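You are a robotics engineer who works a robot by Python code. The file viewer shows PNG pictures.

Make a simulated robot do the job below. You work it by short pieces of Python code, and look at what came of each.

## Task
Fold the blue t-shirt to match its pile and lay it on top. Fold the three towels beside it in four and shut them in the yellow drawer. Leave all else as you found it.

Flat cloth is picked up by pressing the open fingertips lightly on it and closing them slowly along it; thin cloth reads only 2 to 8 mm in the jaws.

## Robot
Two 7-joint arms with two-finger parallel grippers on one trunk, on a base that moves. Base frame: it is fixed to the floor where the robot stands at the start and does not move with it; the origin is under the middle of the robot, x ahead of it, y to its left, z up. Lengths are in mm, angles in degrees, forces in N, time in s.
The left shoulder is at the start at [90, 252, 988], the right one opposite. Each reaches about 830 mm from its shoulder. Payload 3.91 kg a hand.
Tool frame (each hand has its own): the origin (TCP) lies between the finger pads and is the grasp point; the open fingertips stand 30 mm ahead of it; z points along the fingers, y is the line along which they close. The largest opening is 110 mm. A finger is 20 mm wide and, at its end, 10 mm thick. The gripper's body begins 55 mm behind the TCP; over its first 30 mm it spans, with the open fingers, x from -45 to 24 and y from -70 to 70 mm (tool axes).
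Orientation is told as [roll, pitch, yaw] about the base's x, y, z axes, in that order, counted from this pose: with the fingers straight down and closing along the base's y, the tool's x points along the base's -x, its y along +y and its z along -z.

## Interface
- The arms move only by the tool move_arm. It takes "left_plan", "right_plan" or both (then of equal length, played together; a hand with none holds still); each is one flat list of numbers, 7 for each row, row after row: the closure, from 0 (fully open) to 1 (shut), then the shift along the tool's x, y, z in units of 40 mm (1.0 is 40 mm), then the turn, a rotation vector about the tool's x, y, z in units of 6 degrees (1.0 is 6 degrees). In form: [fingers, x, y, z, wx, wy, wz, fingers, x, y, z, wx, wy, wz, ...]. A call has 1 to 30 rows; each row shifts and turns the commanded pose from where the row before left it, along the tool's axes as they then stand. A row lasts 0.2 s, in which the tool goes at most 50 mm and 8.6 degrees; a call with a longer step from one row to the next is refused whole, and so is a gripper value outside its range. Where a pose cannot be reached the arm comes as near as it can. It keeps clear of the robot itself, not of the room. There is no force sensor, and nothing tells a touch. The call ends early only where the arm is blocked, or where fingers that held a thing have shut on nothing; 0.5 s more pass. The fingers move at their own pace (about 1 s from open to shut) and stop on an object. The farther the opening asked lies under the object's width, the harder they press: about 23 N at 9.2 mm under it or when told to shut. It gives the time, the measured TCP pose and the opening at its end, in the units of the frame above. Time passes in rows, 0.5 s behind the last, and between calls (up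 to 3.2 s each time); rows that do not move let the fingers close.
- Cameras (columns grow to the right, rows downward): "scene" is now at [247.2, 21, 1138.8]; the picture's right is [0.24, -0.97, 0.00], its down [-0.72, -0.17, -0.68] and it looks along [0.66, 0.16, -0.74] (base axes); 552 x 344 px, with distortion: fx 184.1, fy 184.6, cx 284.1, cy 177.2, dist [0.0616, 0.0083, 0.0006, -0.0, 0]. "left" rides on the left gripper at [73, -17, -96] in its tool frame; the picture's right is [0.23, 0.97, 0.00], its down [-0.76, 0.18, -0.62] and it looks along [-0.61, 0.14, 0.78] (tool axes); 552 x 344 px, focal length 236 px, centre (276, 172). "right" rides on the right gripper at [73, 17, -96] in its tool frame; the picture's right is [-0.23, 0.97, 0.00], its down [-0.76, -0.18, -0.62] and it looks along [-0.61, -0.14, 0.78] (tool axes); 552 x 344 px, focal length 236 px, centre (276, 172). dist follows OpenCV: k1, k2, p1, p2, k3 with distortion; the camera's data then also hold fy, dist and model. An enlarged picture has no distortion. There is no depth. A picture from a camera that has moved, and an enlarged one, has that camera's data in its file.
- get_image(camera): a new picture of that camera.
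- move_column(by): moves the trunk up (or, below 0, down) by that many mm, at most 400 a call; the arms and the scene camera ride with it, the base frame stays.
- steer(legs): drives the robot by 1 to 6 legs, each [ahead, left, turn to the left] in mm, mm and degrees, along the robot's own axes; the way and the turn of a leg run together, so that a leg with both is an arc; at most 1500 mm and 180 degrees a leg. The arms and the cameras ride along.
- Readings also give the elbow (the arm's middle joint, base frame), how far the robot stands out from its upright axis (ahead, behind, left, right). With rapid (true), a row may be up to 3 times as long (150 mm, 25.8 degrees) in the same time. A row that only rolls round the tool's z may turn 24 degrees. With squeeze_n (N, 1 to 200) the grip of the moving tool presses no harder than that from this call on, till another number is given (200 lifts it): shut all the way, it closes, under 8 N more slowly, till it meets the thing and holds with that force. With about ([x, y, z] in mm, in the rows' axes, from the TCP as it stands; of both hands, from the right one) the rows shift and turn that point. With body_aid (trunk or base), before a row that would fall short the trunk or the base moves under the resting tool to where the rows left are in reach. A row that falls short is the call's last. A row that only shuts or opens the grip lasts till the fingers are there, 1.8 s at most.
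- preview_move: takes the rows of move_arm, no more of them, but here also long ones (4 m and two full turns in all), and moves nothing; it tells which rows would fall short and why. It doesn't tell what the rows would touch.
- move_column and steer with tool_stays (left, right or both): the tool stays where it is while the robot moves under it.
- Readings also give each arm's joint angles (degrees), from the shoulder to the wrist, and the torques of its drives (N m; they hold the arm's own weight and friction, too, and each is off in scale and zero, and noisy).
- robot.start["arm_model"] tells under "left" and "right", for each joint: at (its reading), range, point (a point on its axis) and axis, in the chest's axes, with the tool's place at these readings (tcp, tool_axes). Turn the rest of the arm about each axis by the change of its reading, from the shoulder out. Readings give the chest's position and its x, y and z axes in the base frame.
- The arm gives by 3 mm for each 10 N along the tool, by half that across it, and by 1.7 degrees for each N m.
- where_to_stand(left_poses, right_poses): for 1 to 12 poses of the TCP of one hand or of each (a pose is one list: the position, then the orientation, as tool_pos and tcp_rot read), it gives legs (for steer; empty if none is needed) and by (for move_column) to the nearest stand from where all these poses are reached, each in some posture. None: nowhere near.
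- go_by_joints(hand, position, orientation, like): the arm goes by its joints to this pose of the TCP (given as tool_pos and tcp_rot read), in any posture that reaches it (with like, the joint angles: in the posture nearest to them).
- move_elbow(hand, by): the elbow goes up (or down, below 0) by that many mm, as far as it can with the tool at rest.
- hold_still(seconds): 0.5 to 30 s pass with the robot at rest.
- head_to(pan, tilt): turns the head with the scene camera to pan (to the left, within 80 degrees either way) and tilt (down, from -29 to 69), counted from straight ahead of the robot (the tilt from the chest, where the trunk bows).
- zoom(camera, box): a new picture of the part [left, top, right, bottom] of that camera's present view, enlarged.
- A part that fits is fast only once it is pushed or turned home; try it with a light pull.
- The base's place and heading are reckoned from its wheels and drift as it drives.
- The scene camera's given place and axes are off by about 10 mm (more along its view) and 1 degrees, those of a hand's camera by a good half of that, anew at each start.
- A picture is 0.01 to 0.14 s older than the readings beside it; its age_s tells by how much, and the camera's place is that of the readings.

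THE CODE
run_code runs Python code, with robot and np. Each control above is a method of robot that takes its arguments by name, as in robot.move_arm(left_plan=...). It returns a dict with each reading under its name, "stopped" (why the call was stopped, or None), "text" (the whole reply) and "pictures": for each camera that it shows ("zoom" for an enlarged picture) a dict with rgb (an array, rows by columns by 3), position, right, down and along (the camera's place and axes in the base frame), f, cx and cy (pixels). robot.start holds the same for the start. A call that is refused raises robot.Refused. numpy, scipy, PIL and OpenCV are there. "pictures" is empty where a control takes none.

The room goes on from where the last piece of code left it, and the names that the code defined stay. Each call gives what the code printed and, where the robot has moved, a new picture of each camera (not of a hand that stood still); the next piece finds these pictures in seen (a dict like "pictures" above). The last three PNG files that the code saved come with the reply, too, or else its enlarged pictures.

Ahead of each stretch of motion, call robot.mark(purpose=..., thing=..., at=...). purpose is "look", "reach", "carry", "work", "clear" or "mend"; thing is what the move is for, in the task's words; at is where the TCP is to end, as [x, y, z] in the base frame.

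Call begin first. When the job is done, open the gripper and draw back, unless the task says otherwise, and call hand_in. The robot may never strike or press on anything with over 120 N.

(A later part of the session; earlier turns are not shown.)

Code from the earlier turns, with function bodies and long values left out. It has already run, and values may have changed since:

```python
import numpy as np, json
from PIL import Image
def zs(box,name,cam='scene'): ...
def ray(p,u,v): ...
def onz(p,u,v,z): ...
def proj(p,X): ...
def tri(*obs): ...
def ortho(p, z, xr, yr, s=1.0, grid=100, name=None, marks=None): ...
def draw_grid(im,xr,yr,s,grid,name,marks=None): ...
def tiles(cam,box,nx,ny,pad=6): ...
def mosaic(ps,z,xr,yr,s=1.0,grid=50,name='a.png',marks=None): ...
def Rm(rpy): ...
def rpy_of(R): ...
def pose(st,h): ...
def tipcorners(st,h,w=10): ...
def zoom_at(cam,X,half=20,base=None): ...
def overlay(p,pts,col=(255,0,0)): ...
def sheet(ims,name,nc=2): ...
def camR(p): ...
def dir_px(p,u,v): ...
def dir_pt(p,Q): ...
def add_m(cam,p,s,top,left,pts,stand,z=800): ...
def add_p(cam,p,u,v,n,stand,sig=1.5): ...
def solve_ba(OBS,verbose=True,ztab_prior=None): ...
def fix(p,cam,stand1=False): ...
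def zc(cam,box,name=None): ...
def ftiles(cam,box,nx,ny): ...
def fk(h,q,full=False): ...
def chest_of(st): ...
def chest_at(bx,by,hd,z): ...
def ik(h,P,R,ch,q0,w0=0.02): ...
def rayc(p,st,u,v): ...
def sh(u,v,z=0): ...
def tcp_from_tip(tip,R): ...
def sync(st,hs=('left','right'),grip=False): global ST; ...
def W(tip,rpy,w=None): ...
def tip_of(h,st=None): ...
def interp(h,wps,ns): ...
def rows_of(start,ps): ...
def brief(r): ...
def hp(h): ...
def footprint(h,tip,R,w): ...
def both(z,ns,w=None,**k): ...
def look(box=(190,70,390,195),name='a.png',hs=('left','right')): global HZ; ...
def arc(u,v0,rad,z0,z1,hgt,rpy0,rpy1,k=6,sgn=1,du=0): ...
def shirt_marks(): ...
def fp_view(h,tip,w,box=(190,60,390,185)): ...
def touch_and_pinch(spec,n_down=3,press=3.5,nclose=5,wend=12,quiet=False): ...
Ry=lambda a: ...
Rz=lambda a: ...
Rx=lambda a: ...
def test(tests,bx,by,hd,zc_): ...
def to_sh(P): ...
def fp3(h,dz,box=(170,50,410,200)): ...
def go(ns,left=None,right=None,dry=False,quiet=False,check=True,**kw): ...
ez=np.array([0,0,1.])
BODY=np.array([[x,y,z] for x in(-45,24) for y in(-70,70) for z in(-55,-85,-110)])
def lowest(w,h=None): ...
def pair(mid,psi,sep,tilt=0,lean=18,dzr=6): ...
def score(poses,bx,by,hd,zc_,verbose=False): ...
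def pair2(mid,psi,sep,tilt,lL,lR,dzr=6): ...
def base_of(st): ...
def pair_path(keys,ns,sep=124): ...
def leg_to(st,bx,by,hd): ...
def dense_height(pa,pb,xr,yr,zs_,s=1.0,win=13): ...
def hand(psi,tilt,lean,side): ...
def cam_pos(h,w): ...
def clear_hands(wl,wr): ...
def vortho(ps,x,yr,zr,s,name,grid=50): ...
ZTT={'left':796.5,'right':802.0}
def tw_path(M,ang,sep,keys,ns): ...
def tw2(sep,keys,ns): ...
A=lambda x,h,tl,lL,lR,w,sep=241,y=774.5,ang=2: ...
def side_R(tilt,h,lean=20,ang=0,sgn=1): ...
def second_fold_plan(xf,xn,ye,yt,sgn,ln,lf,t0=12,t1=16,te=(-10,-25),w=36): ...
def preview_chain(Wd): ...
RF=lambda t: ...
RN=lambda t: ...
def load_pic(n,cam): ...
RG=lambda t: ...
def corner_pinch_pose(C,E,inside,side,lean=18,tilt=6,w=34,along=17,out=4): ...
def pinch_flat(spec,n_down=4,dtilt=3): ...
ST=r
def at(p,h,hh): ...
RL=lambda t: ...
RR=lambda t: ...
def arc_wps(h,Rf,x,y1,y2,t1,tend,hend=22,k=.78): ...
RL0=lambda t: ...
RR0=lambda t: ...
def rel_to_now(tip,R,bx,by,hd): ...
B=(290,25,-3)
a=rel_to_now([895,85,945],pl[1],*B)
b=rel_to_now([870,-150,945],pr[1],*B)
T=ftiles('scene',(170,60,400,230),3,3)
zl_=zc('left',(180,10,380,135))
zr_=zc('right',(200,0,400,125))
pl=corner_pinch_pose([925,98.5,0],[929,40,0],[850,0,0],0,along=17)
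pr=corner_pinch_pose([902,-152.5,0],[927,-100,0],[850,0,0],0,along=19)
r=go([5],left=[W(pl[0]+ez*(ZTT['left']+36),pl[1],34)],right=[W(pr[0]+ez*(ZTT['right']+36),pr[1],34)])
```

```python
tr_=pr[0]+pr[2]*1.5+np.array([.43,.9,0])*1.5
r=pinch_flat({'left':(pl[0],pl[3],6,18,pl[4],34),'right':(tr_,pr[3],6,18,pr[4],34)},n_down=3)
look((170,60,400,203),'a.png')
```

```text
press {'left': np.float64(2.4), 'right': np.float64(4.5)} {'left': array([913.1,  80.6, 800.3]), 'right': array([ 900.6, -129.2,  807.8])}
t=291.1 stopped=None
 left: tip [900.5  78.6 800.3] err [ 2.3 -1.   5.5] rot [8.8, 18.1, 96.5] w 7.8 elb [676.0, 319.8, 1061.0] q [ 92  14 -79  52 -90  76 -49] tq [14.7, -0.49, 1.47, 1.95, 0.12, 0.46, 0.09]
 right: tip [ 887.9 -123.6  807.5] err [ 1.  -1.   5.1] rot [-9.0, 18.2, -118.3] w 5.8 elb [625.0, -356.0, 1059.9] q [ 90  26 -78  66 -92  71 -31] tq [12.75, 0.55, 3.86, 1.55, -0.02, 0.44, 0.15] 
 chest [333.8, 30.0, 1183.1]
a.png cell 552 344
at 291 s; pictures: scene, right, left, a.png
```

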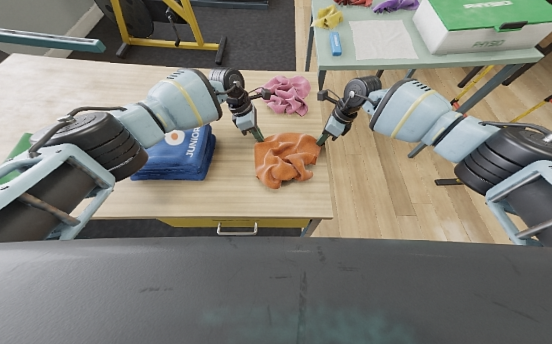

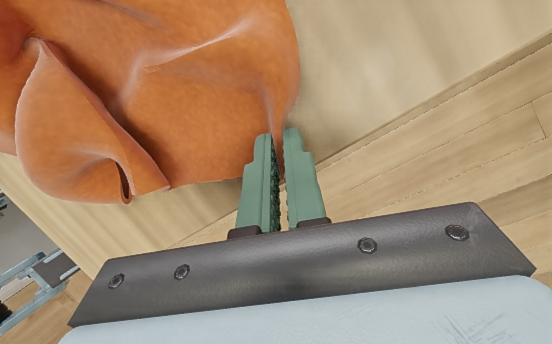

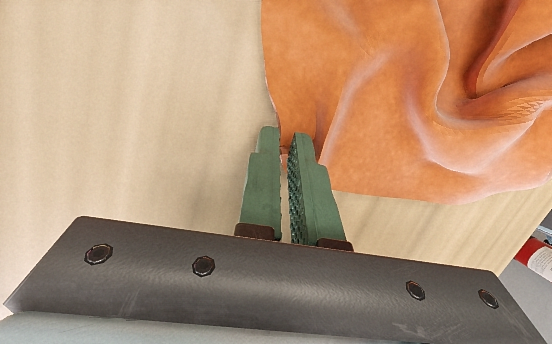

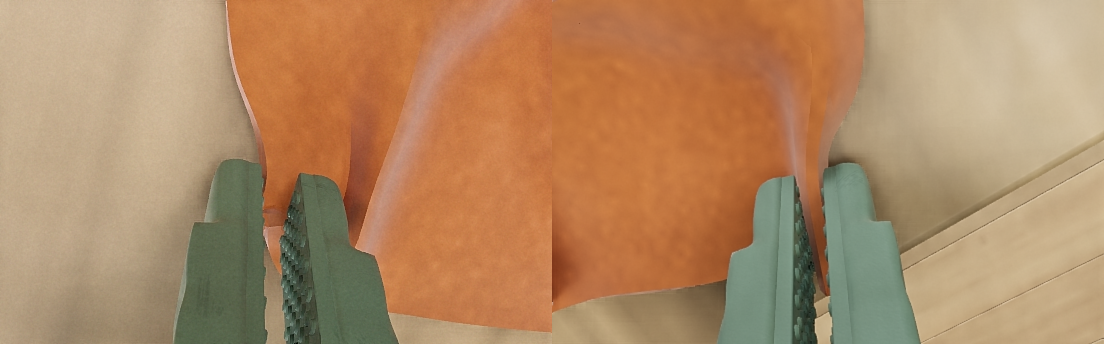

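```python
z1=zc('left',(235,110,345,179));z2=zc('scene',(235,115,291,150));z3=zc('right',(230,110,340,179))
sheet([z1['rgb'],z2['rgb'],z3['rgb']],'a.png')
```

```text
a.png cell 552 347
at 291 s; pictures: a.png
```

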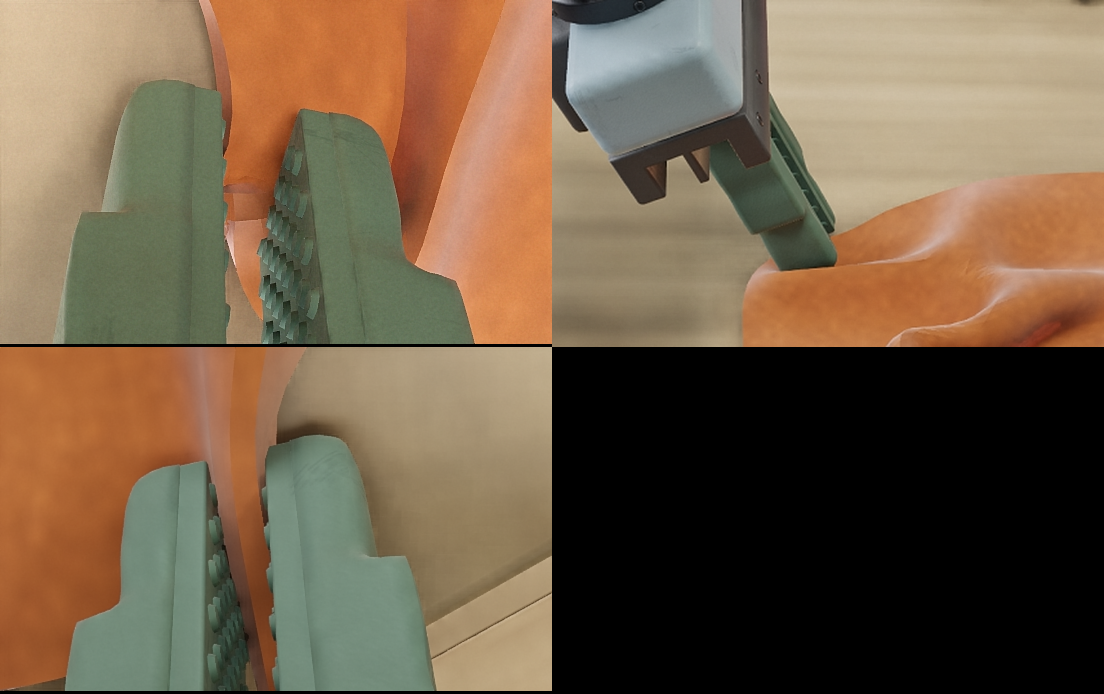

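```python
robot.mark(purpose='mend',thing='orange towel',at=[900,88,845])
r=go([4],left=[W([897,79,ZTT['left']+28],hand(4,4,16,1),36)])
sheet([fp3('left',25),zc('scene',(235,115,291,150))['rgb']],'a.png')
```

```text
t=292.3 stopped=None
 left: tip [896.3  78.8 824.6] err [-0.7 -0.2  0.1] rot [4.0, 16.1, 95.2] w 35.8 elb [676.0, 343.0, 1073.1] q [ 94  18 -80  63 -94  75 -41] tq [21.82, -0.01, 4.47, 2.21, 0.15, -0.22, 0.08]
 right: tip [ 887.9 -123.6  807.5] err [ 1.  -1.   5.1] rot [-9.2, 18.2, -118.3] w 5.8 elb [624.9, -357.1, 1059.9] q [ 90  26 -78  66 -92  71 -31] tq [13.91, -0.13, 3.91, 1.74, -0.03, 0.31, 0.19] 
 chest [334.3, 29.7, 1182.9]
a.png cell 552 347
at 292 s; pictures: scene, left, a.png
```

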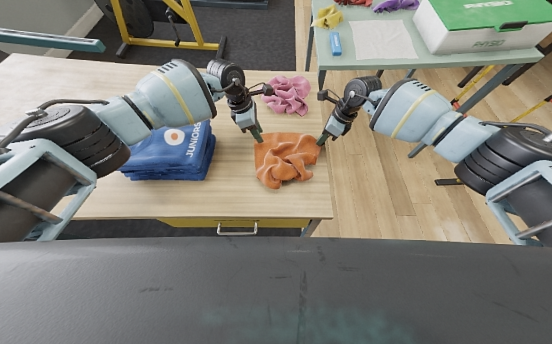

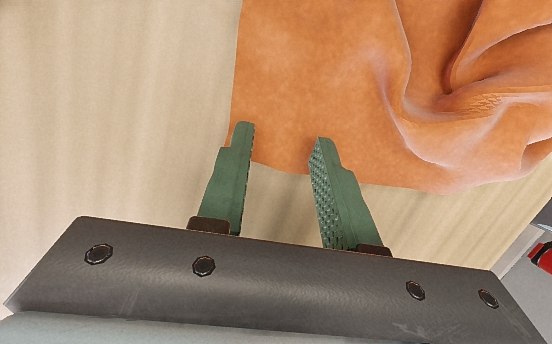

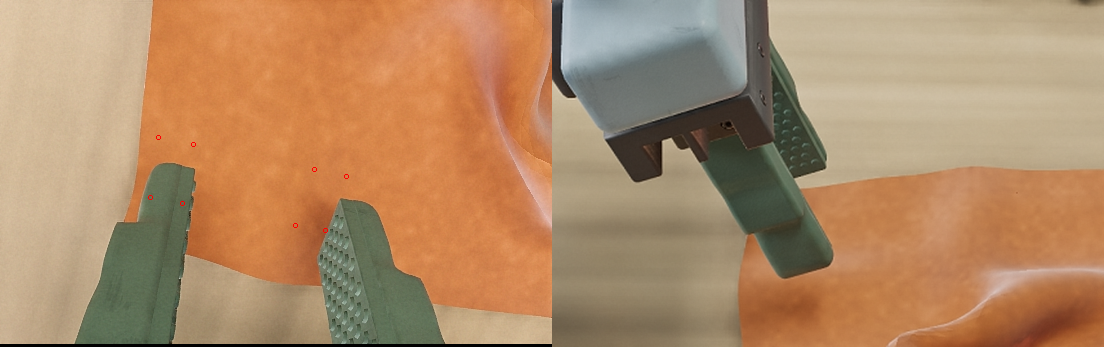

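```python
z=zc('left',(170,50,410,200))
C=onz(z,122,238,802);E=onz(z,150,10,802);print(C,E)
pl=corner_pinch_pose(C*[1,1,0],E*[1,1,0],[850,0,0],0,lean=14,tilt=2,w=38,along=17,out=3);print(pl[0],pl[3:])
tp,psi=pl[0],pl[3];N=pl[2];Rp_=lambda t:hand(psi,t,14,1)
r=go([2,2,1],left=[W(tp+ez*815,Rp_(2),38),W(tp+ez*803,Rp_(2)),W(tp+ez*796,Rp_(2))])
sheet([zc('left',(200,85,380,197))['rgb']],'a.png')
```

```text
[928.76 102.57 802.  ] [933.81  40.62 802.  ]
[914.19  84.32   0.  ] (np.float64(4.666398808201229), 1)
t=293.8 stopped=None
 left: tip [913.8  83.8 799.6] err [-0.4 -0.6  3.6] rot [2.5, 14.2, 95.5] w 38.0 elb [678.0, 323.0, 1065.9] q [ 93  15 -82  55 -96  73 -45] tq [18.69, -0.55, 2.77, 0.9, -0.05, -0.05, -0.02]
 right: tip [ 887.4 -123.5  807.5] err [ 0.5 -0.9  5.1] rot [-9.1, 18.2, -118.3] w 5.8 elb [625.1, -355.9, 1060.1] q [ 90  26 -78  66 -92  71 -31] tq [13.34, 0.43, 4.08, 1.39, 0.04, 0.28, 0.12] 
 chest [333.5, 29.7, 1183.1]
a.png cell 552 344
at 294 s; pictures: scene, left, a.png
```

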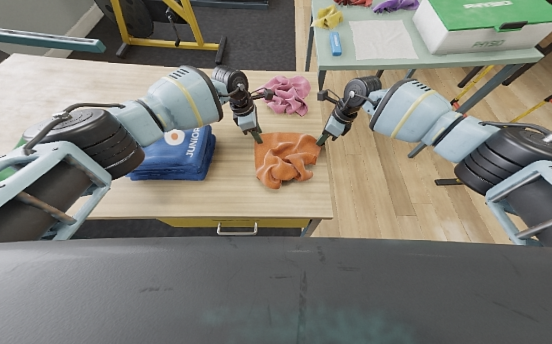

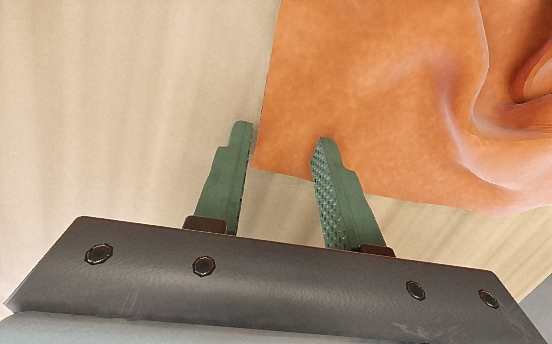

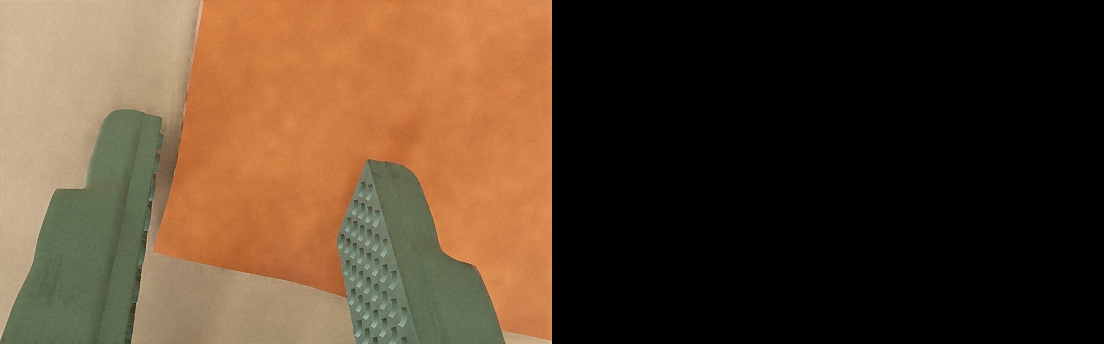

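```python
r=go([5,1,1],left=[W(tp-N*5+ez*795.5,Rp_(4),12),W(tp-N*7+ez*795.5,Rp_(5),0),None])
sheet([zc('left',(200,85,380,197))['rgb']],'a.png')
```

```text
t=295.3 stopped=None
 left: tip [908.8  82.9 800. ] err [ 1.6 -0.8  4.5] rot [4.9, 14.0, 95.9] w 6.0 elb [677.9, 318.1, 1067.1] q [ 93  14 -81  53 -94  75 -46] tq [16.71, -0.27, 2.07, 1.87, 0.21, 0.3, 0.11]
 right: tip [ 887.5 -123.5  807.4] err [ 0.7 -0.9  5. ] rot [-9.2, 18.1, -118.3] w 5.8 elb [625.8, -355.8, 1060.0] q [ 90  26 -78  66 -92  71 -31] tq [13.91, -0.2, 3.96, 0.84, -0.08, 0.15, 0.09] 
 chest [333.6, 29.7, 1183.0]
a.png cell 552 344
at 295 s; pictures: scene, left, a.png
```

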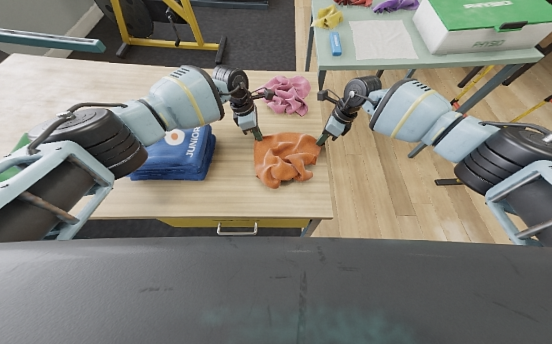

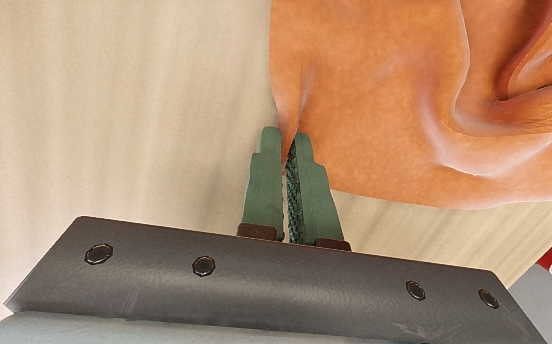

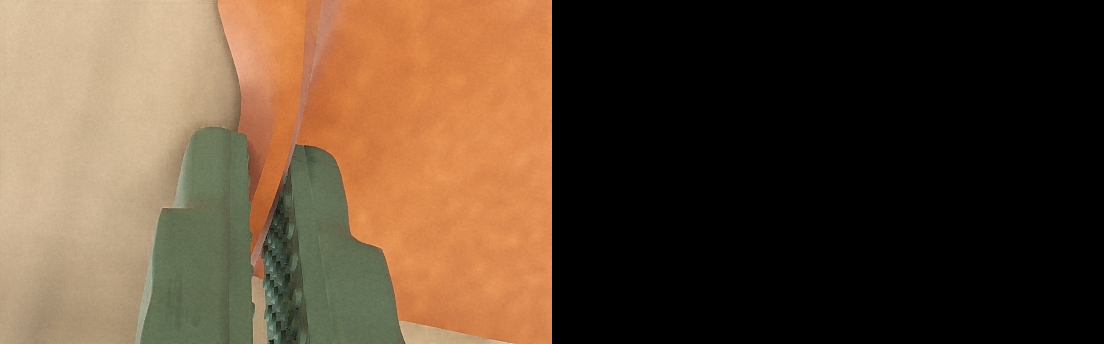

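```python
robot.mark(purpose='work',thing='orange towel',at=[850,128,1255])
def pairW(x,y,ang,h,tl,lL,lR,sep):
    l=Rz(ang)@[0,1,0];c=np.array([x,y,0])
    return W(c+l*sep/2+ez*(h+ZTT['left']),hand(180+ang,tl,lL,-1)),W(c-l*sep/2+ez*(h+ZTT['right']),hand(180+ang,tl,lR,1))
a1,b1=pairW(880,-12,-4,120,0,20,20,216);a2,b2=pairW(852,5,-3,430,0,24,24,230)
r=go([5,10],left=[a1,a2],right=[b1,b2])
```

```text
t=298.8 stopped=None
 left: tip [ 857.2  118.9 1226.9] err [-0.8 -0.9  0.4] rot [0.1, 23.8, 87.1] w 4.5 elb [673.0, 379.9, 1255.9] q [125  24 -63  68 -74 106 -37] tq [21.35, -0.71, 4.47, 0.43, 0.26, -0.21, 0.01]
 right: tip [ 844.3 -110.7 1231.9] err [-1.7 -0.8 -0.1] rot [-0.1, 23.7, -93.1] w 5.8 elb [635.9, -354.9, 1261.9] q [126  25 -64  69 -72 106 -36] tq [18.18, -0.21, 7.04, -0.11, 0.06, -0.39, 0.03] 
 chest [334.4, 29.7, 1182.7]
at 299 s; pictures: scene, right, left
```

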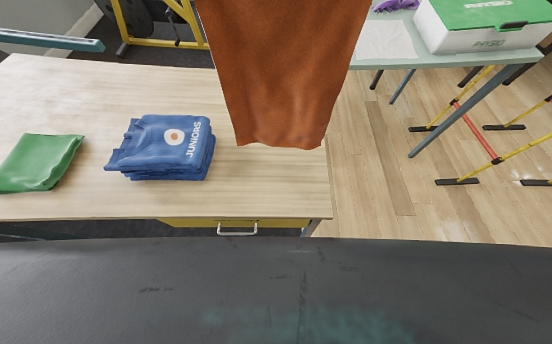

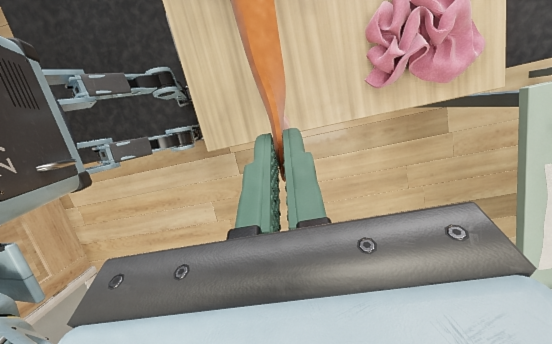

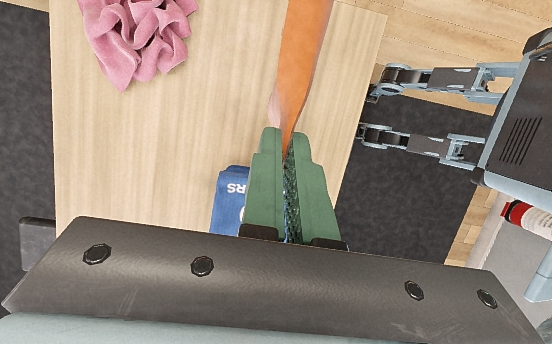

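```python
T=ftiles('scene',(180,0,390,170),2,2)
vortho(T,851,(-200,200),(780,1150),1.8,'a.png')
PZ={'left':zc('left',(60,0,210,100)),'right':zc('right',(350,0,500,100))}
sheet([PZ['left']['rgb'],PZ['right']['rgb']],'b.png')
```

```text
b.png cell 552 344
at 305 s; pictures: a.png, b.png
```

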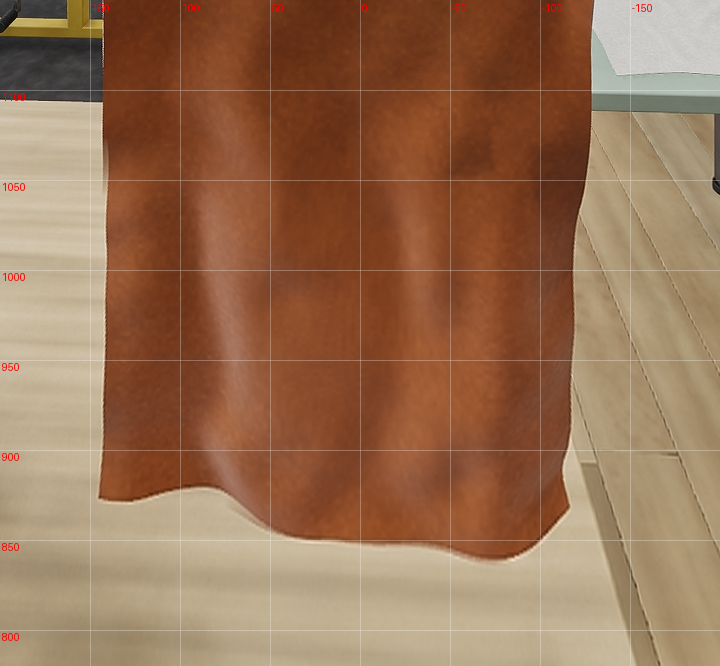

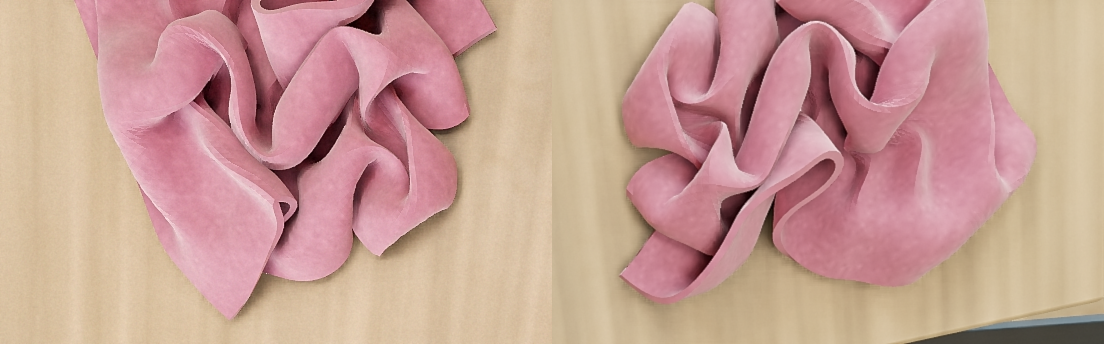

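```python
robot.mark(purpose='work',thing='orange towel',at=[636,130,998])
x0=852;y0=5
def yk(dx): return y0+dx*np.tan(np.radians(3))
keys=[(x0,y0,-3,430,0,24,24),(x0,y0,-3,378,0,24,24),(x0-25,yk(25),-3,348,0,24,24),(x0-65,yk(65),-3,316,0,24,24),(x0-140,yk(140),-3,243,-3,24,24),(x0-214,yk(214),-3,172,-8,24,24)]
r=go(**tw2(230,keys,[2,2,2,4,4]))
T=ftiles('scene',(200,80,380,230),2,2)
mosaic(T,803,(590,950),(-200,220),2.0,50,'a.png')
```

```text
t=307.8 stopped=None
 left: tip [643.6 129.9 968.9] err [-0.4 -1.1  0.4] rot [8.8, 23.7, 90.8] w 4.5 elb [598.1, 511.9, 1114.2] q [ 95  51 -72 132 -83  78 -10] tq [13.54, 0.77, 4.49, 0.28, 0.27, -0.22, -0.01]
 right: tip [630.4 -99.5 973.8] err [-1.6 -0.9 -0.2] rot [-8.6, 23.8, -96.5] w 5.8 elb [551.0, -477.1, 1120.0] q [ 96  52 -72 132 -82  78 -10] tq [11.84, 1.25, 7.13, 0.41, 0.01, -0.47, 0.06] 
 chest [334.2, 29.7, 1183.6]
at 308 s; pictures: scene, right, left, a.png
```

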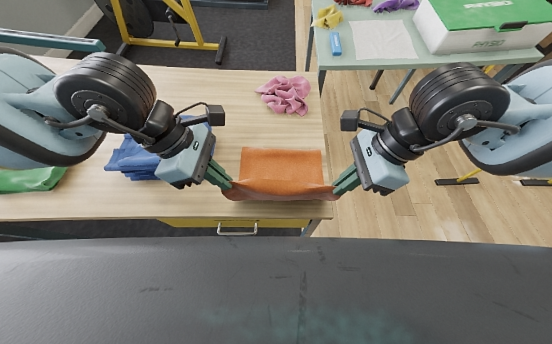

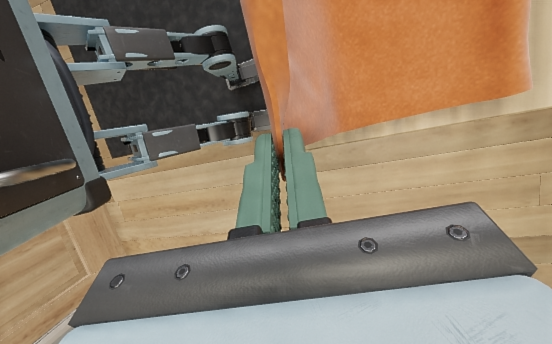

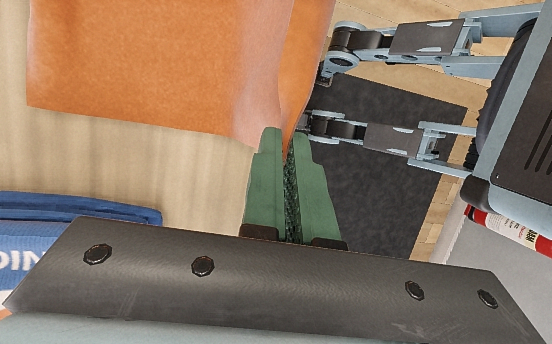

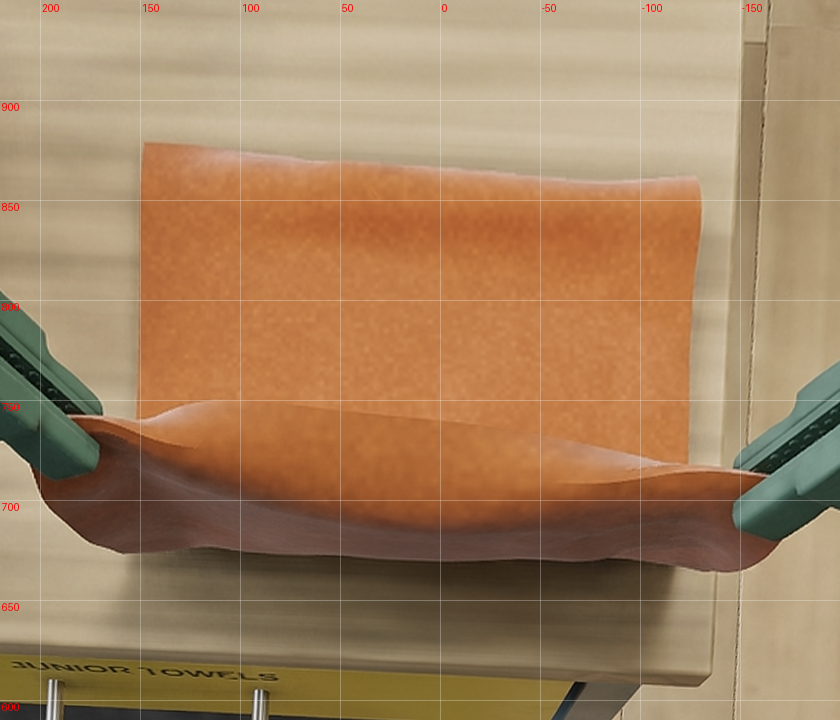

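```python
z1=zc('left',(0,20,160,120));z2=zc('right',(400,20,552,115))
sheet([z1['rgb'],z2['rgb']],'a.png')
p=hp('left');q=hp('right')
print(onz(p,27,105,802),onz(q,530,91,802))
S=zc('scene',(230,130,330,192));Image.fromarray(S['rgb']).save('b.png')
```

```text
a.png cell 552 344
[869.37 149.32 802.  ] [ 860.83 -124.79  802.  ]
at 308 s; pictures: a.png, b.png
```

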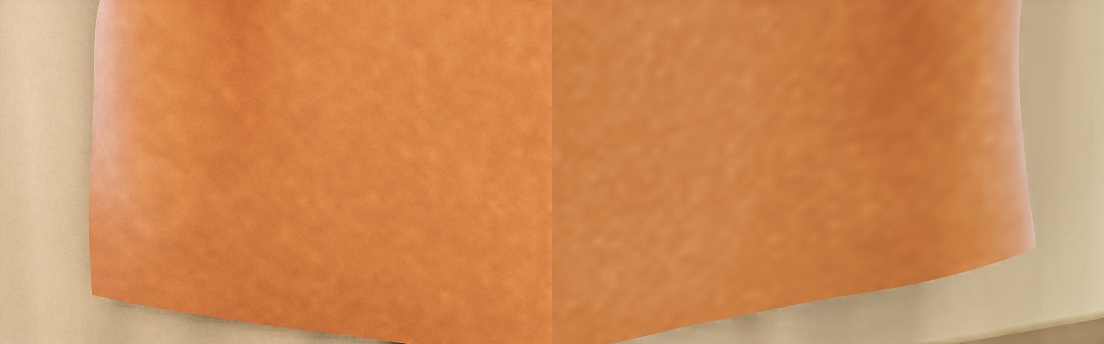

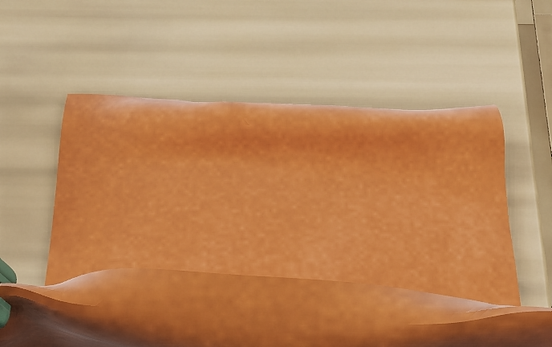

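```python
robot.mark(purpose='work',thing='orange towel',at=[860,140,838])
keys=[(638,yk(214),-3,172,-8,24,24),(700,15,-2.7,160,-14,24,24),(770,14,-2.4,120,-22,24,24),(824,13.5,-2.1,58,-28,24,24),(843,13.5,-2.1,17,-30,24,24)]
r=go(**tw2(232,keys,[3,3,3,2]))
T=ftiles('scene',(200,80,380,230),2,2)
mosaic(T,806,(590,950),(-200,220),2.0,50,'a.png')
look((150,40,430,215),'b.png')
```

```text
t=311.0 stopped=None
 left: tip [846.4 128.9 813.1] err [-0.8 -0.6 -0.4] rot [32.4, 20.7, 100.5] w 4.5 elb [672.9, 330.0, 1057.1] q [ 90  16 -76  42 -75  94 -60] tq [22.49, 0.8, 3.26, 2.24, 0.45, 0.18, 0.11]
 right: tip [ 837.6 -102.3  818.5] err [-1.1  0.1 -0.5] rot [-32.4, 20.8, -104.7] w 5.5 elb [648.0, -286.9, 1061.0] q [ 91  14 -77  40 -75  95 -60] tq [19.63, -0.28, 5.11, 1.21, 0.21, 0.03, 0.1] 
 chest [334.0, 29.9, 1183.6]
b.png cell 552 344
at 311 s; pictures: scene, right, left, a.png, b.png
```

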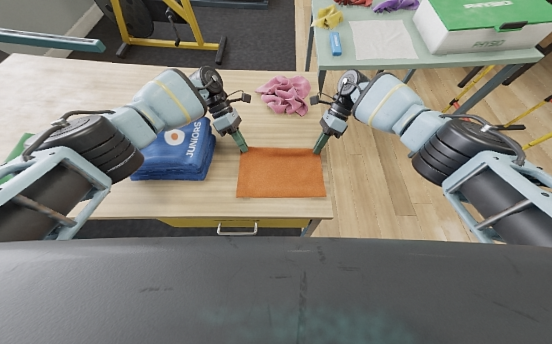

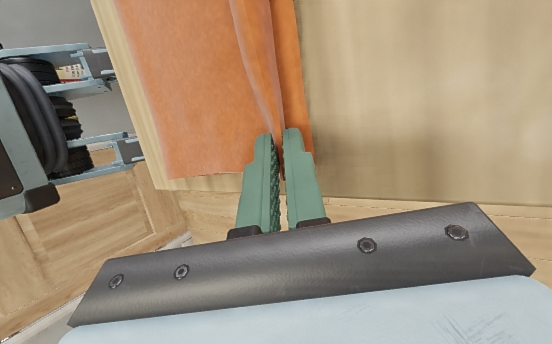

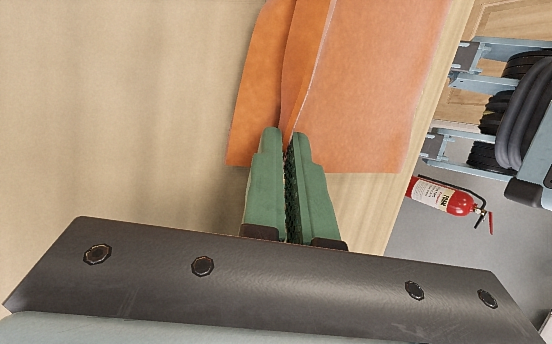

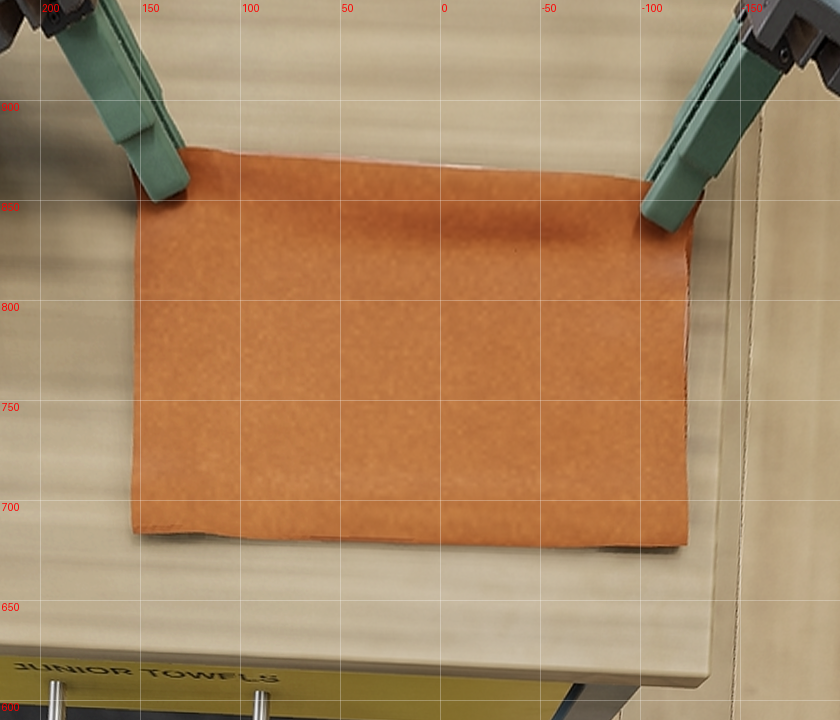

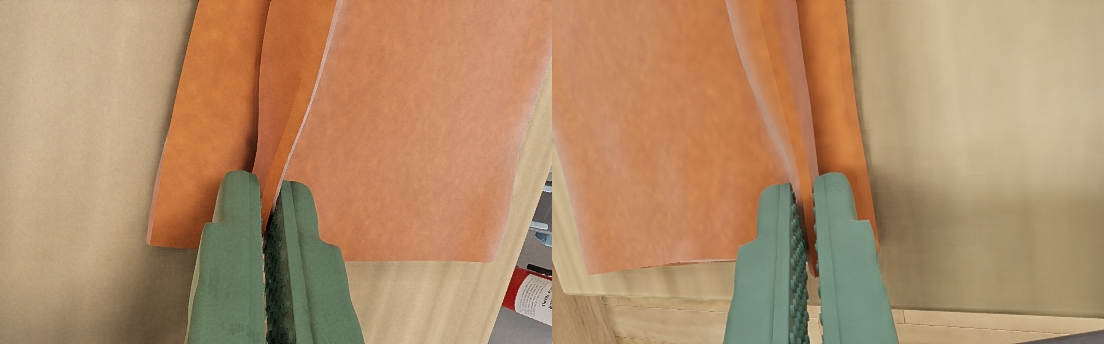

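```python
def release_first(ang):
    tl=tip_of('left',ST);tr=tip_of('right',ST);l=Rz(ang)@[0,1,0];f=Rz(ang)@[1,0,0];ps=180+ang
    Lw=[W(at(tl+f*10,'left',22),hand(ps,-18,24,-1),26),W(at(tl+f*42,'left',18),hand(ps,0,22,-1),30),W(at(tl+f*46,'left',75),hand(ps,0,20,-1),36)]
    Rw=[W(at(tr+f*10,'right',22),hand(ps,-18,24,1),26),W(at(tr+f*42,'right',18),hand(ps,0,22,1),30),W(at(tr+f*46,'right',75),hand(ps,0,20,1),36)]
    return go([3,4,3],left=Lw,right=Rw)
robot.mark(purpose='clear',thing='orange towel',at=[892,138,900])
r=release_first(-2.1)
T=ftiles('scene',(200,80,380,230),2,2)
mosaic(T,806,(590,950),(-200,270),2.0,50,'a.png')
look((100,0,460,225),'b.png')
```

```text
t=313.7 stopped=None
 left: tip [891.9 126.6 871.3] err [-0.5 -0.5 -0.2] rot [-0.1, 20.2, 88.0] w 36.5 elb [663.1, 407.1, 1093.1] q [ 96  30 -79  75 -90  74 -47] tq [21.71, 0.85, 5.32, 1.73, 0.28, -0.16, 0.05]
 right: tip [ 882.  -104.7  877.1] err [-1.6 -0.7  0.1] rot [0.1, 20.1, -92.0] w 34.2 elb [633.0, -367.1, 1097.0] q [ 97  28 -80  74 -89  75 -48] tq [18.81, 0.25, 7.61, 0.97, 0.11, -0.32, 0.04] 
 chest [334.8, 29.5, 1182.5]
b.png cell 552 344
at 314 s; pictures: scene, right, left, a.png, b.png
```

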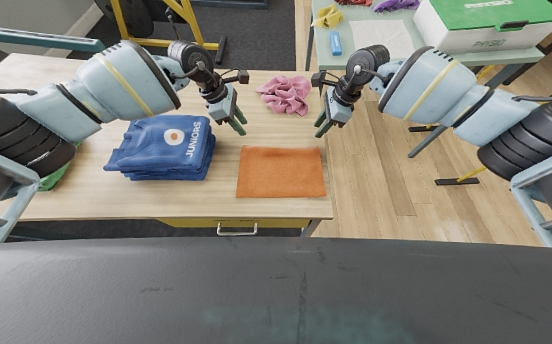

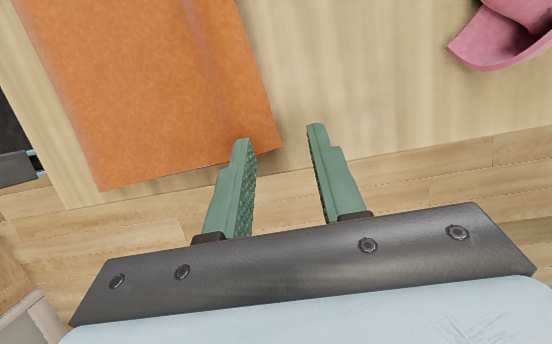

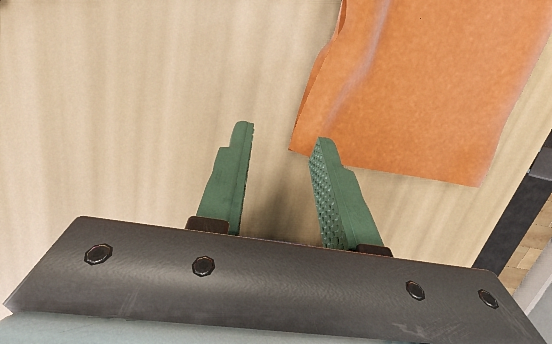

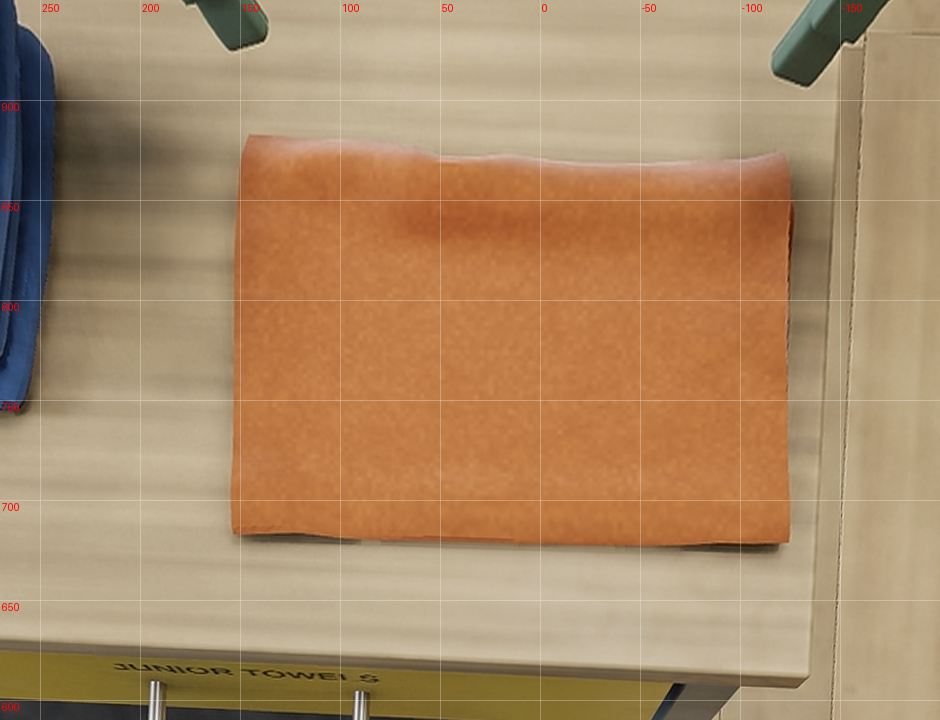

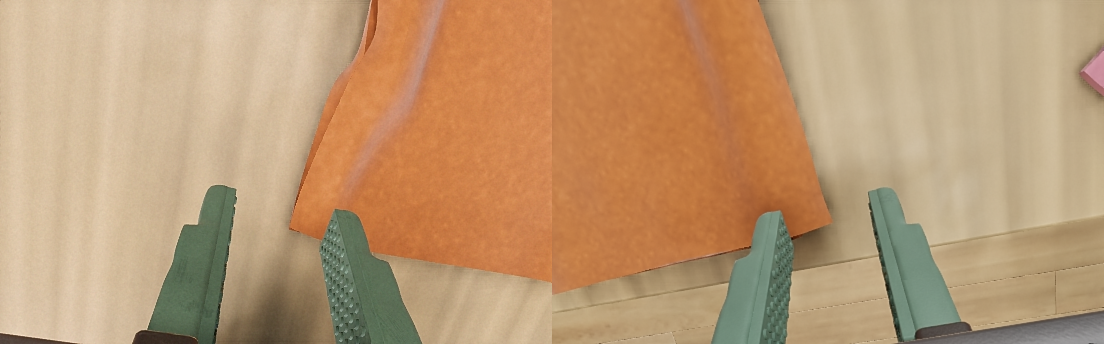

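```python
RL=lambda t:side_R(t,'far',8,-1.5);RR=lambda t:side_R(t,'near',10,-1.5)
Lp=W([844,150-16,ZTT['left']+40],RL(9),40);Rp=W([710,153-16,ZTT['right']+40],RR(10),40)
Lm=W([880,135,880],Rm([0,10,136]),40);Rmid=W([770,10,885],Rm([0,5,-46]),38)
P=go([6,7],left=[Lm,Lp],right=[Rmid,Rp],dry=True)
for i in (3,6,8,10,12): print(i,clear_hands(P['left'][i],P['right'][i]),np.linalg.norm(P['left'][i][0]-P['right'][i][0]).round())
def body_pts(w): return w[0]+BODY@w[1].T
print('max y of left body',[ (body_pts(w)[body_pts(w)[:,1].argmax()]).round() for w in P['left'][::3]])
pin={'left':[Lp,W([844,134,800],RL(9)),W([844,126,798],RL(16),0)]+arc_wps('left',RL,842,126,-96,16,-12),'right':[Rp,W([710,137,806],RR(10)),W([710,125,805],RR(15),0)]+arc_wps('right',RR,708,125,-96,15,-25)}
for h in pin: print(h,[(body_pts(w)[body_pts(w)[:,1].argmax()]).round() for w in pin[h][1:4]])
pin['left']+=[W([842,-138,820],RL(8))];pin['right']+=[W([708,-138,825],RR(0))]
print(preview_chain(pin))
```

```text
left max step 12.1 8.2
right max step 30.6 8.1
every row is in reach
3 [('left cam to other body', 120, 'to wrist axis', 194), ('right cam to other body', 90, 'to wrist axis', 162), ('cam-cam', 160)] 191.0
6 [('left cam to other body', 110, 'to wrist axis', 190), ('right cam to other body', 74, 'to wrist axis', 156), ('cam-cam', 213)] 159.0
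8 [('left cam to other body', 120, 'to wrist axis', 200), ('right cam to other body', 103, 'to wrist axis', 176), ('cam-cam', 248)] 147.0
10 [('left cam to other body', 147, 'to wrist axis', 209), ('right cam to other body', 146, 'to wrist axis', 197), ('cam-cam', 272)] 140.0
12 [('left cam to other body', 163, 'to wrist axis', 209), ('right cam to other body', 165, 'to wrist axis', 210), ('cam-cam', 283)] 135.0
max y of left body [array([953., 223., 993.]), array([ 910.,  236., 1004.]), array([ 867.,  235., 1007.]), array([827., 235., 987.]), array([782., 225., 956.])]
left [array([782., 225., 920.]), array([851., 232., 915.]), array([849., 208., 974.])]
right [array([732., 231., 937.]), array([733., 230., 928.]), array([662., 200., 976.])]
left hand would fall short: row 9, 10 (row 9: the arm would meet the robot's body; short by 18.0 mm and 2.0 degrees; the last pose is in reach with the trunk moved by -200.0 mm; with body_aid the robot looks for a place from which the rows are in reach)
at 314 s; pictures: scene
```

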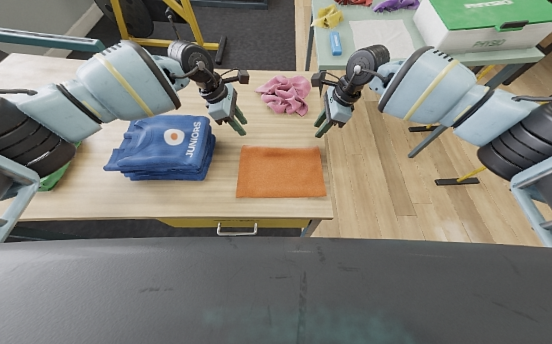

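```python
for lf,te,ts,xf in ((8,-4,12,842),(14,-8,10,842),(18,-10,8,842),(14,-8,10,836),(20,-12,8,842)):
    Rf=lambda t:side_R(t,'far',lf,-1.5)
    pin['left']=[Lp,W([xf,134,800],RL(9)),W([xf,126,798],RL(16),0)]+arc_wps('left',Rf,xf,126,-96,16,te)+[W([xf,-136,820],Rf(ts))]
    print(lf,te,ts,xf,preview_chain(pin)[:130],clear_hands(pin['left'][-2],pin['right'][-2]))
```

```text
8 -4 12 842 every row is in reach [('left cam to other body', 161, 'to wrist axis', 216), ('right cam to other body', 165, 'to wrist axis', 211), ('cam-cam', 287)]
14 -8 10 842 every row is in reach [('left cam to other body', 148, 'to wrist axis', 201), ('right cam to other body', 150, 'to wrist axis', 193), ('cam-cam', 271)]
18 -10 8 842 every row is in reach [('left cam to other body', 139, 'to wrist axis', 192), ('right cam to other body', 142, 'to wrist axis', 181), ('cam-cam', 261)]
14 -8 10 836 every row is in reach [('left cam to other body', 142, 'to wrist axis', 196), ('right cam to other body', 144, 'to wrist axis', 188), ('cam-cam', 265)]
20 -12 8 842 every row is in reach [('left cam to other body', 135, 'to wrist axis', 186), ('right cam to other body', 138, 'to wrist axis', 174), ('cam-cam', 256)]
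at 314 s; pictures: scene
```

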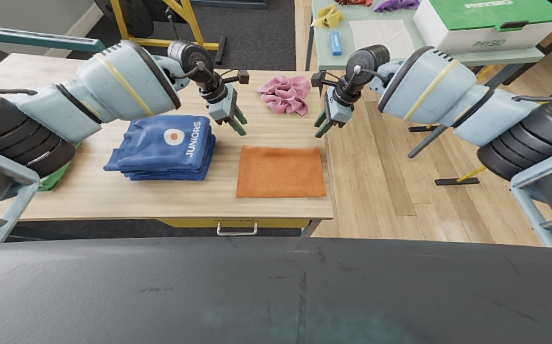

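```python
robot.mark(purpose='reach',thing='orange towel',at=[844,134,830])
r=go([6,7],left=[Lm,Lp],right=[Rmid,Rp])
sheet([fp3('left',36,(150,20,430,195)),fp3('right',36,(150,20,430,195))],'a.png')
```

```text
t=316.8 stopped=None
 left: tip [843.2 134.4 836.7] err [-0.8  0.4  0.2] rot [8.9, 7.9, 179.9] w 39.5 elb [647.0, 426.9, 1074.0] q [  92   34  -82   94 -111   76   62] tq [18.95, 0.42, 5.4, 1.82, 0.03, -0.16, -0.01]
 right: tip [708.3 136.8 842.4] err [-1.7 -0.2  0.4] rot [-10.4, -9.8, 0.5] w 40.2 elb [655.9, -125.9, 1120.0] q [ 104  -14 -102   79 -106   90  -86] tq [15.01, -1.93, 7.91, 0.68, -0.34, -0.04, 0.14] 
 chest [334.4, 30.0, 1183.3]
a.png cell 552 344
at 317 s; pictures: scene, right, left, a.png
```

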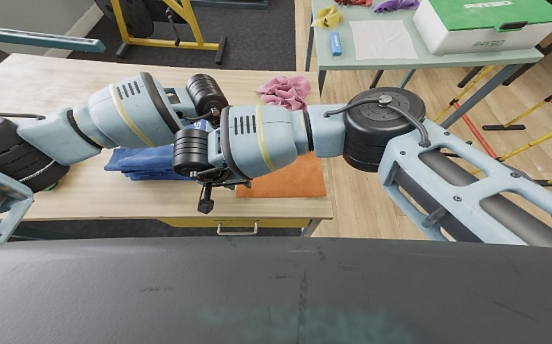

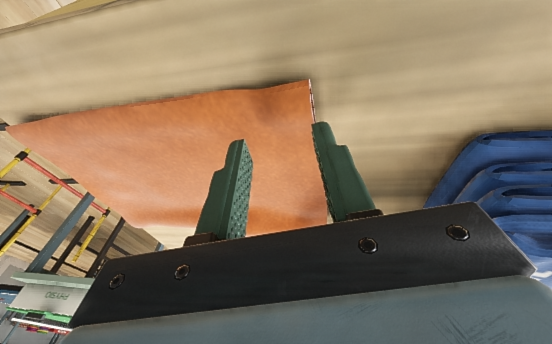

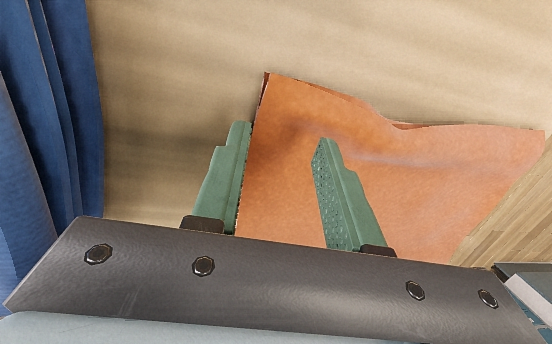

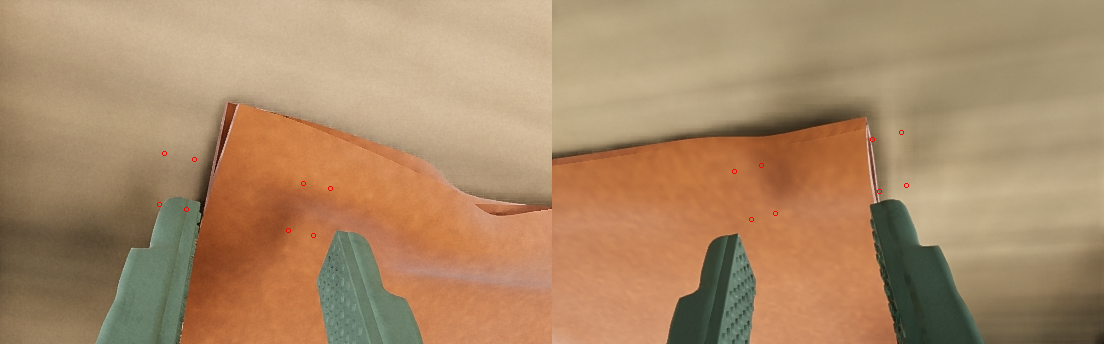

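```python
r=go([3,1],left=[W([844,130.5,806],RL(8),44),W([844,130.5,797.5],RL(8))],right=[W([710,141,812],RR(10),40),W([710,141,804.5],RR(10))],quiet=True)
e={h:(tip_of(h,r)-tip_of(h))[2].round(1) for h in('left','right')};print(e)
z0=[zc(h,(170,60,400,203))['rgb'] for h in('left','right')]
if min(e.values())>=2.5:
    r=go([3,4,1,1],left=[W([844,123.5,797.5],RL(12),28),W([844,123,797.5],RL(16),10),W([844,123,797.5],RL(16),0),None],
      right=[W([710,135,804.5],RR(12),26),W([710,130,804.5],RR(14),10),W([710,128,804.5],RR(14),0),None])
sheet(z0+[zc(h,(170,60,400,203))['rgb'] for h in('left','right')],'a.png')
```

```text
{'left': np.float64(3.6), 'right': np.float64(5.3)}
t=320.3 stopped=None
 left: tip [843.  121.5 800.7] err [-1.  -1.5  3.2] rot [16.7, 7.6, -179.3] w 7.0 elb [634.0, 430.9, 1048.1] q [  86   34  -80   91 -110   67   58] tq [15.39, 2.3, 3.57, 0.75, -0.29, 0.0, 0.03]
 right: tip [708.6 129.2 808.3] err [-1.4  1.2  3.8] rot [-13.9, -9.7, 1.1] w 10.2 elb [649.1, -114.9, 1103.1] q [ 101  -16 -106   75 -107   89  -88] tq [11.39, -1.72, 4.16, 0.15, 0.14, 0.23, 0.08] 
 chest [333.3, 29.7, 1183.6]
a.png cell 552 344
at 320 s; pictures: scene, right, left, a.png
```

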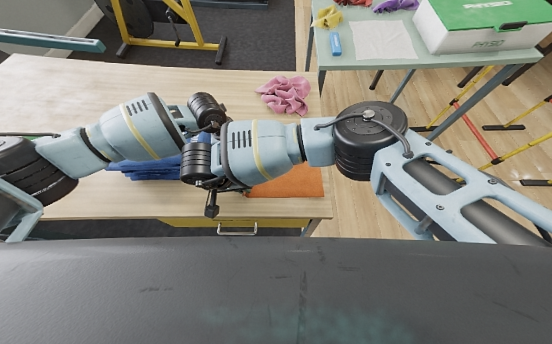

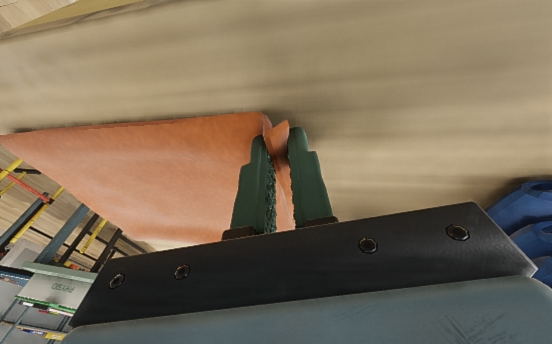

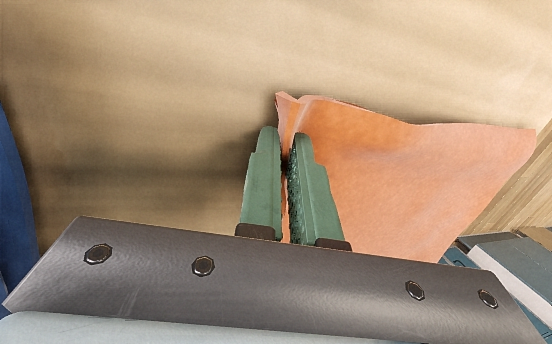

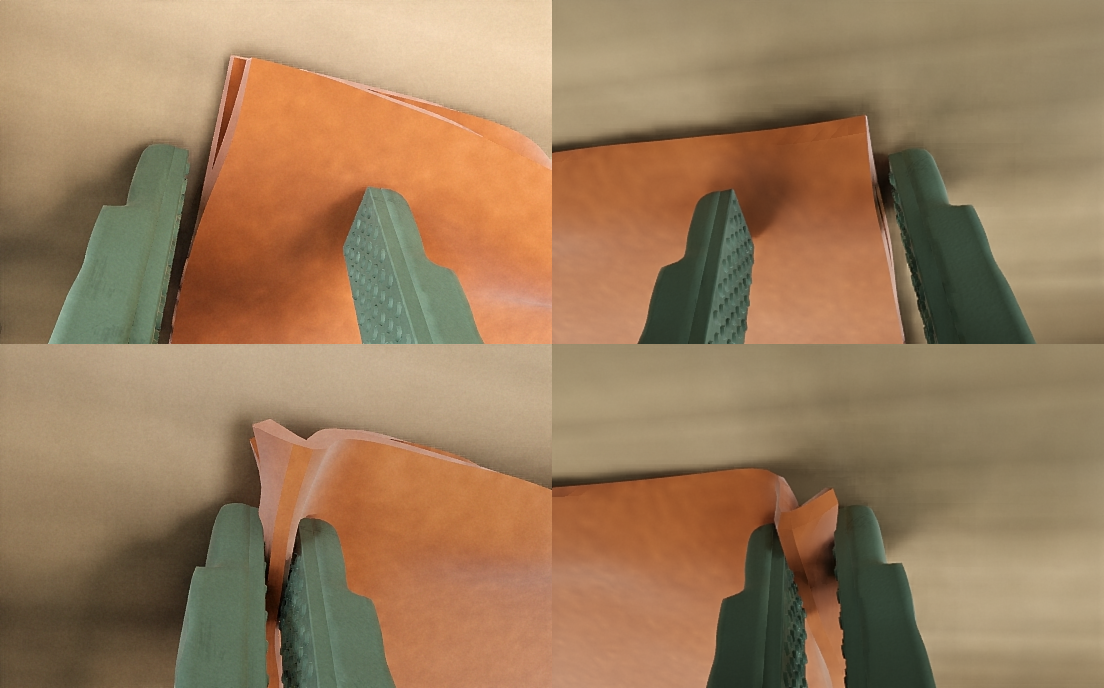

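```python
robot.mark(purpose='work',thing='orange towel',at=[842,-96,850])
RLa=lambda t:side_R(t,'far',12,-1.5)
AL=arc_wps('left',RLa,843,122,-95,16,-6);AR=arc_wps('right',RR,709,129,-92,14,-25)
r=go([2],left=AL[:1],right=AR[:1])
look((150,50,410,212),'a.png')
```

```text
t=321.2 stopped=None
 left: tip [842.3 106.9 847.4] err [-0.7 -0.5 -0.1] rot [12.3, 11.6, -178.9] w 6.2 elb [646.9, 422.1, 1068.2] q [  91   33  -80   98 -115   74   67] tq [18.59, 1.3, 5.73, 2.28, -0.13, -0.2, 0.0]
 right: tip [707.8 113.4 854.5] err [-1.2 -0.8  0.7] rot [-7.8, -9.7, -0.1] w 10.0 elb [666.0, -159.8, 1128.0] q [ 105   -8 -101   88 -106   88  -84] tq [15.04, -1.35, 7.88, 1.49, -0.3, -0.06, 0.14] 
 chest [334.5, 29.7, 1183.1]
a.png cell 552 344
at 321 s; pictures: scene, right, left, a.png
```

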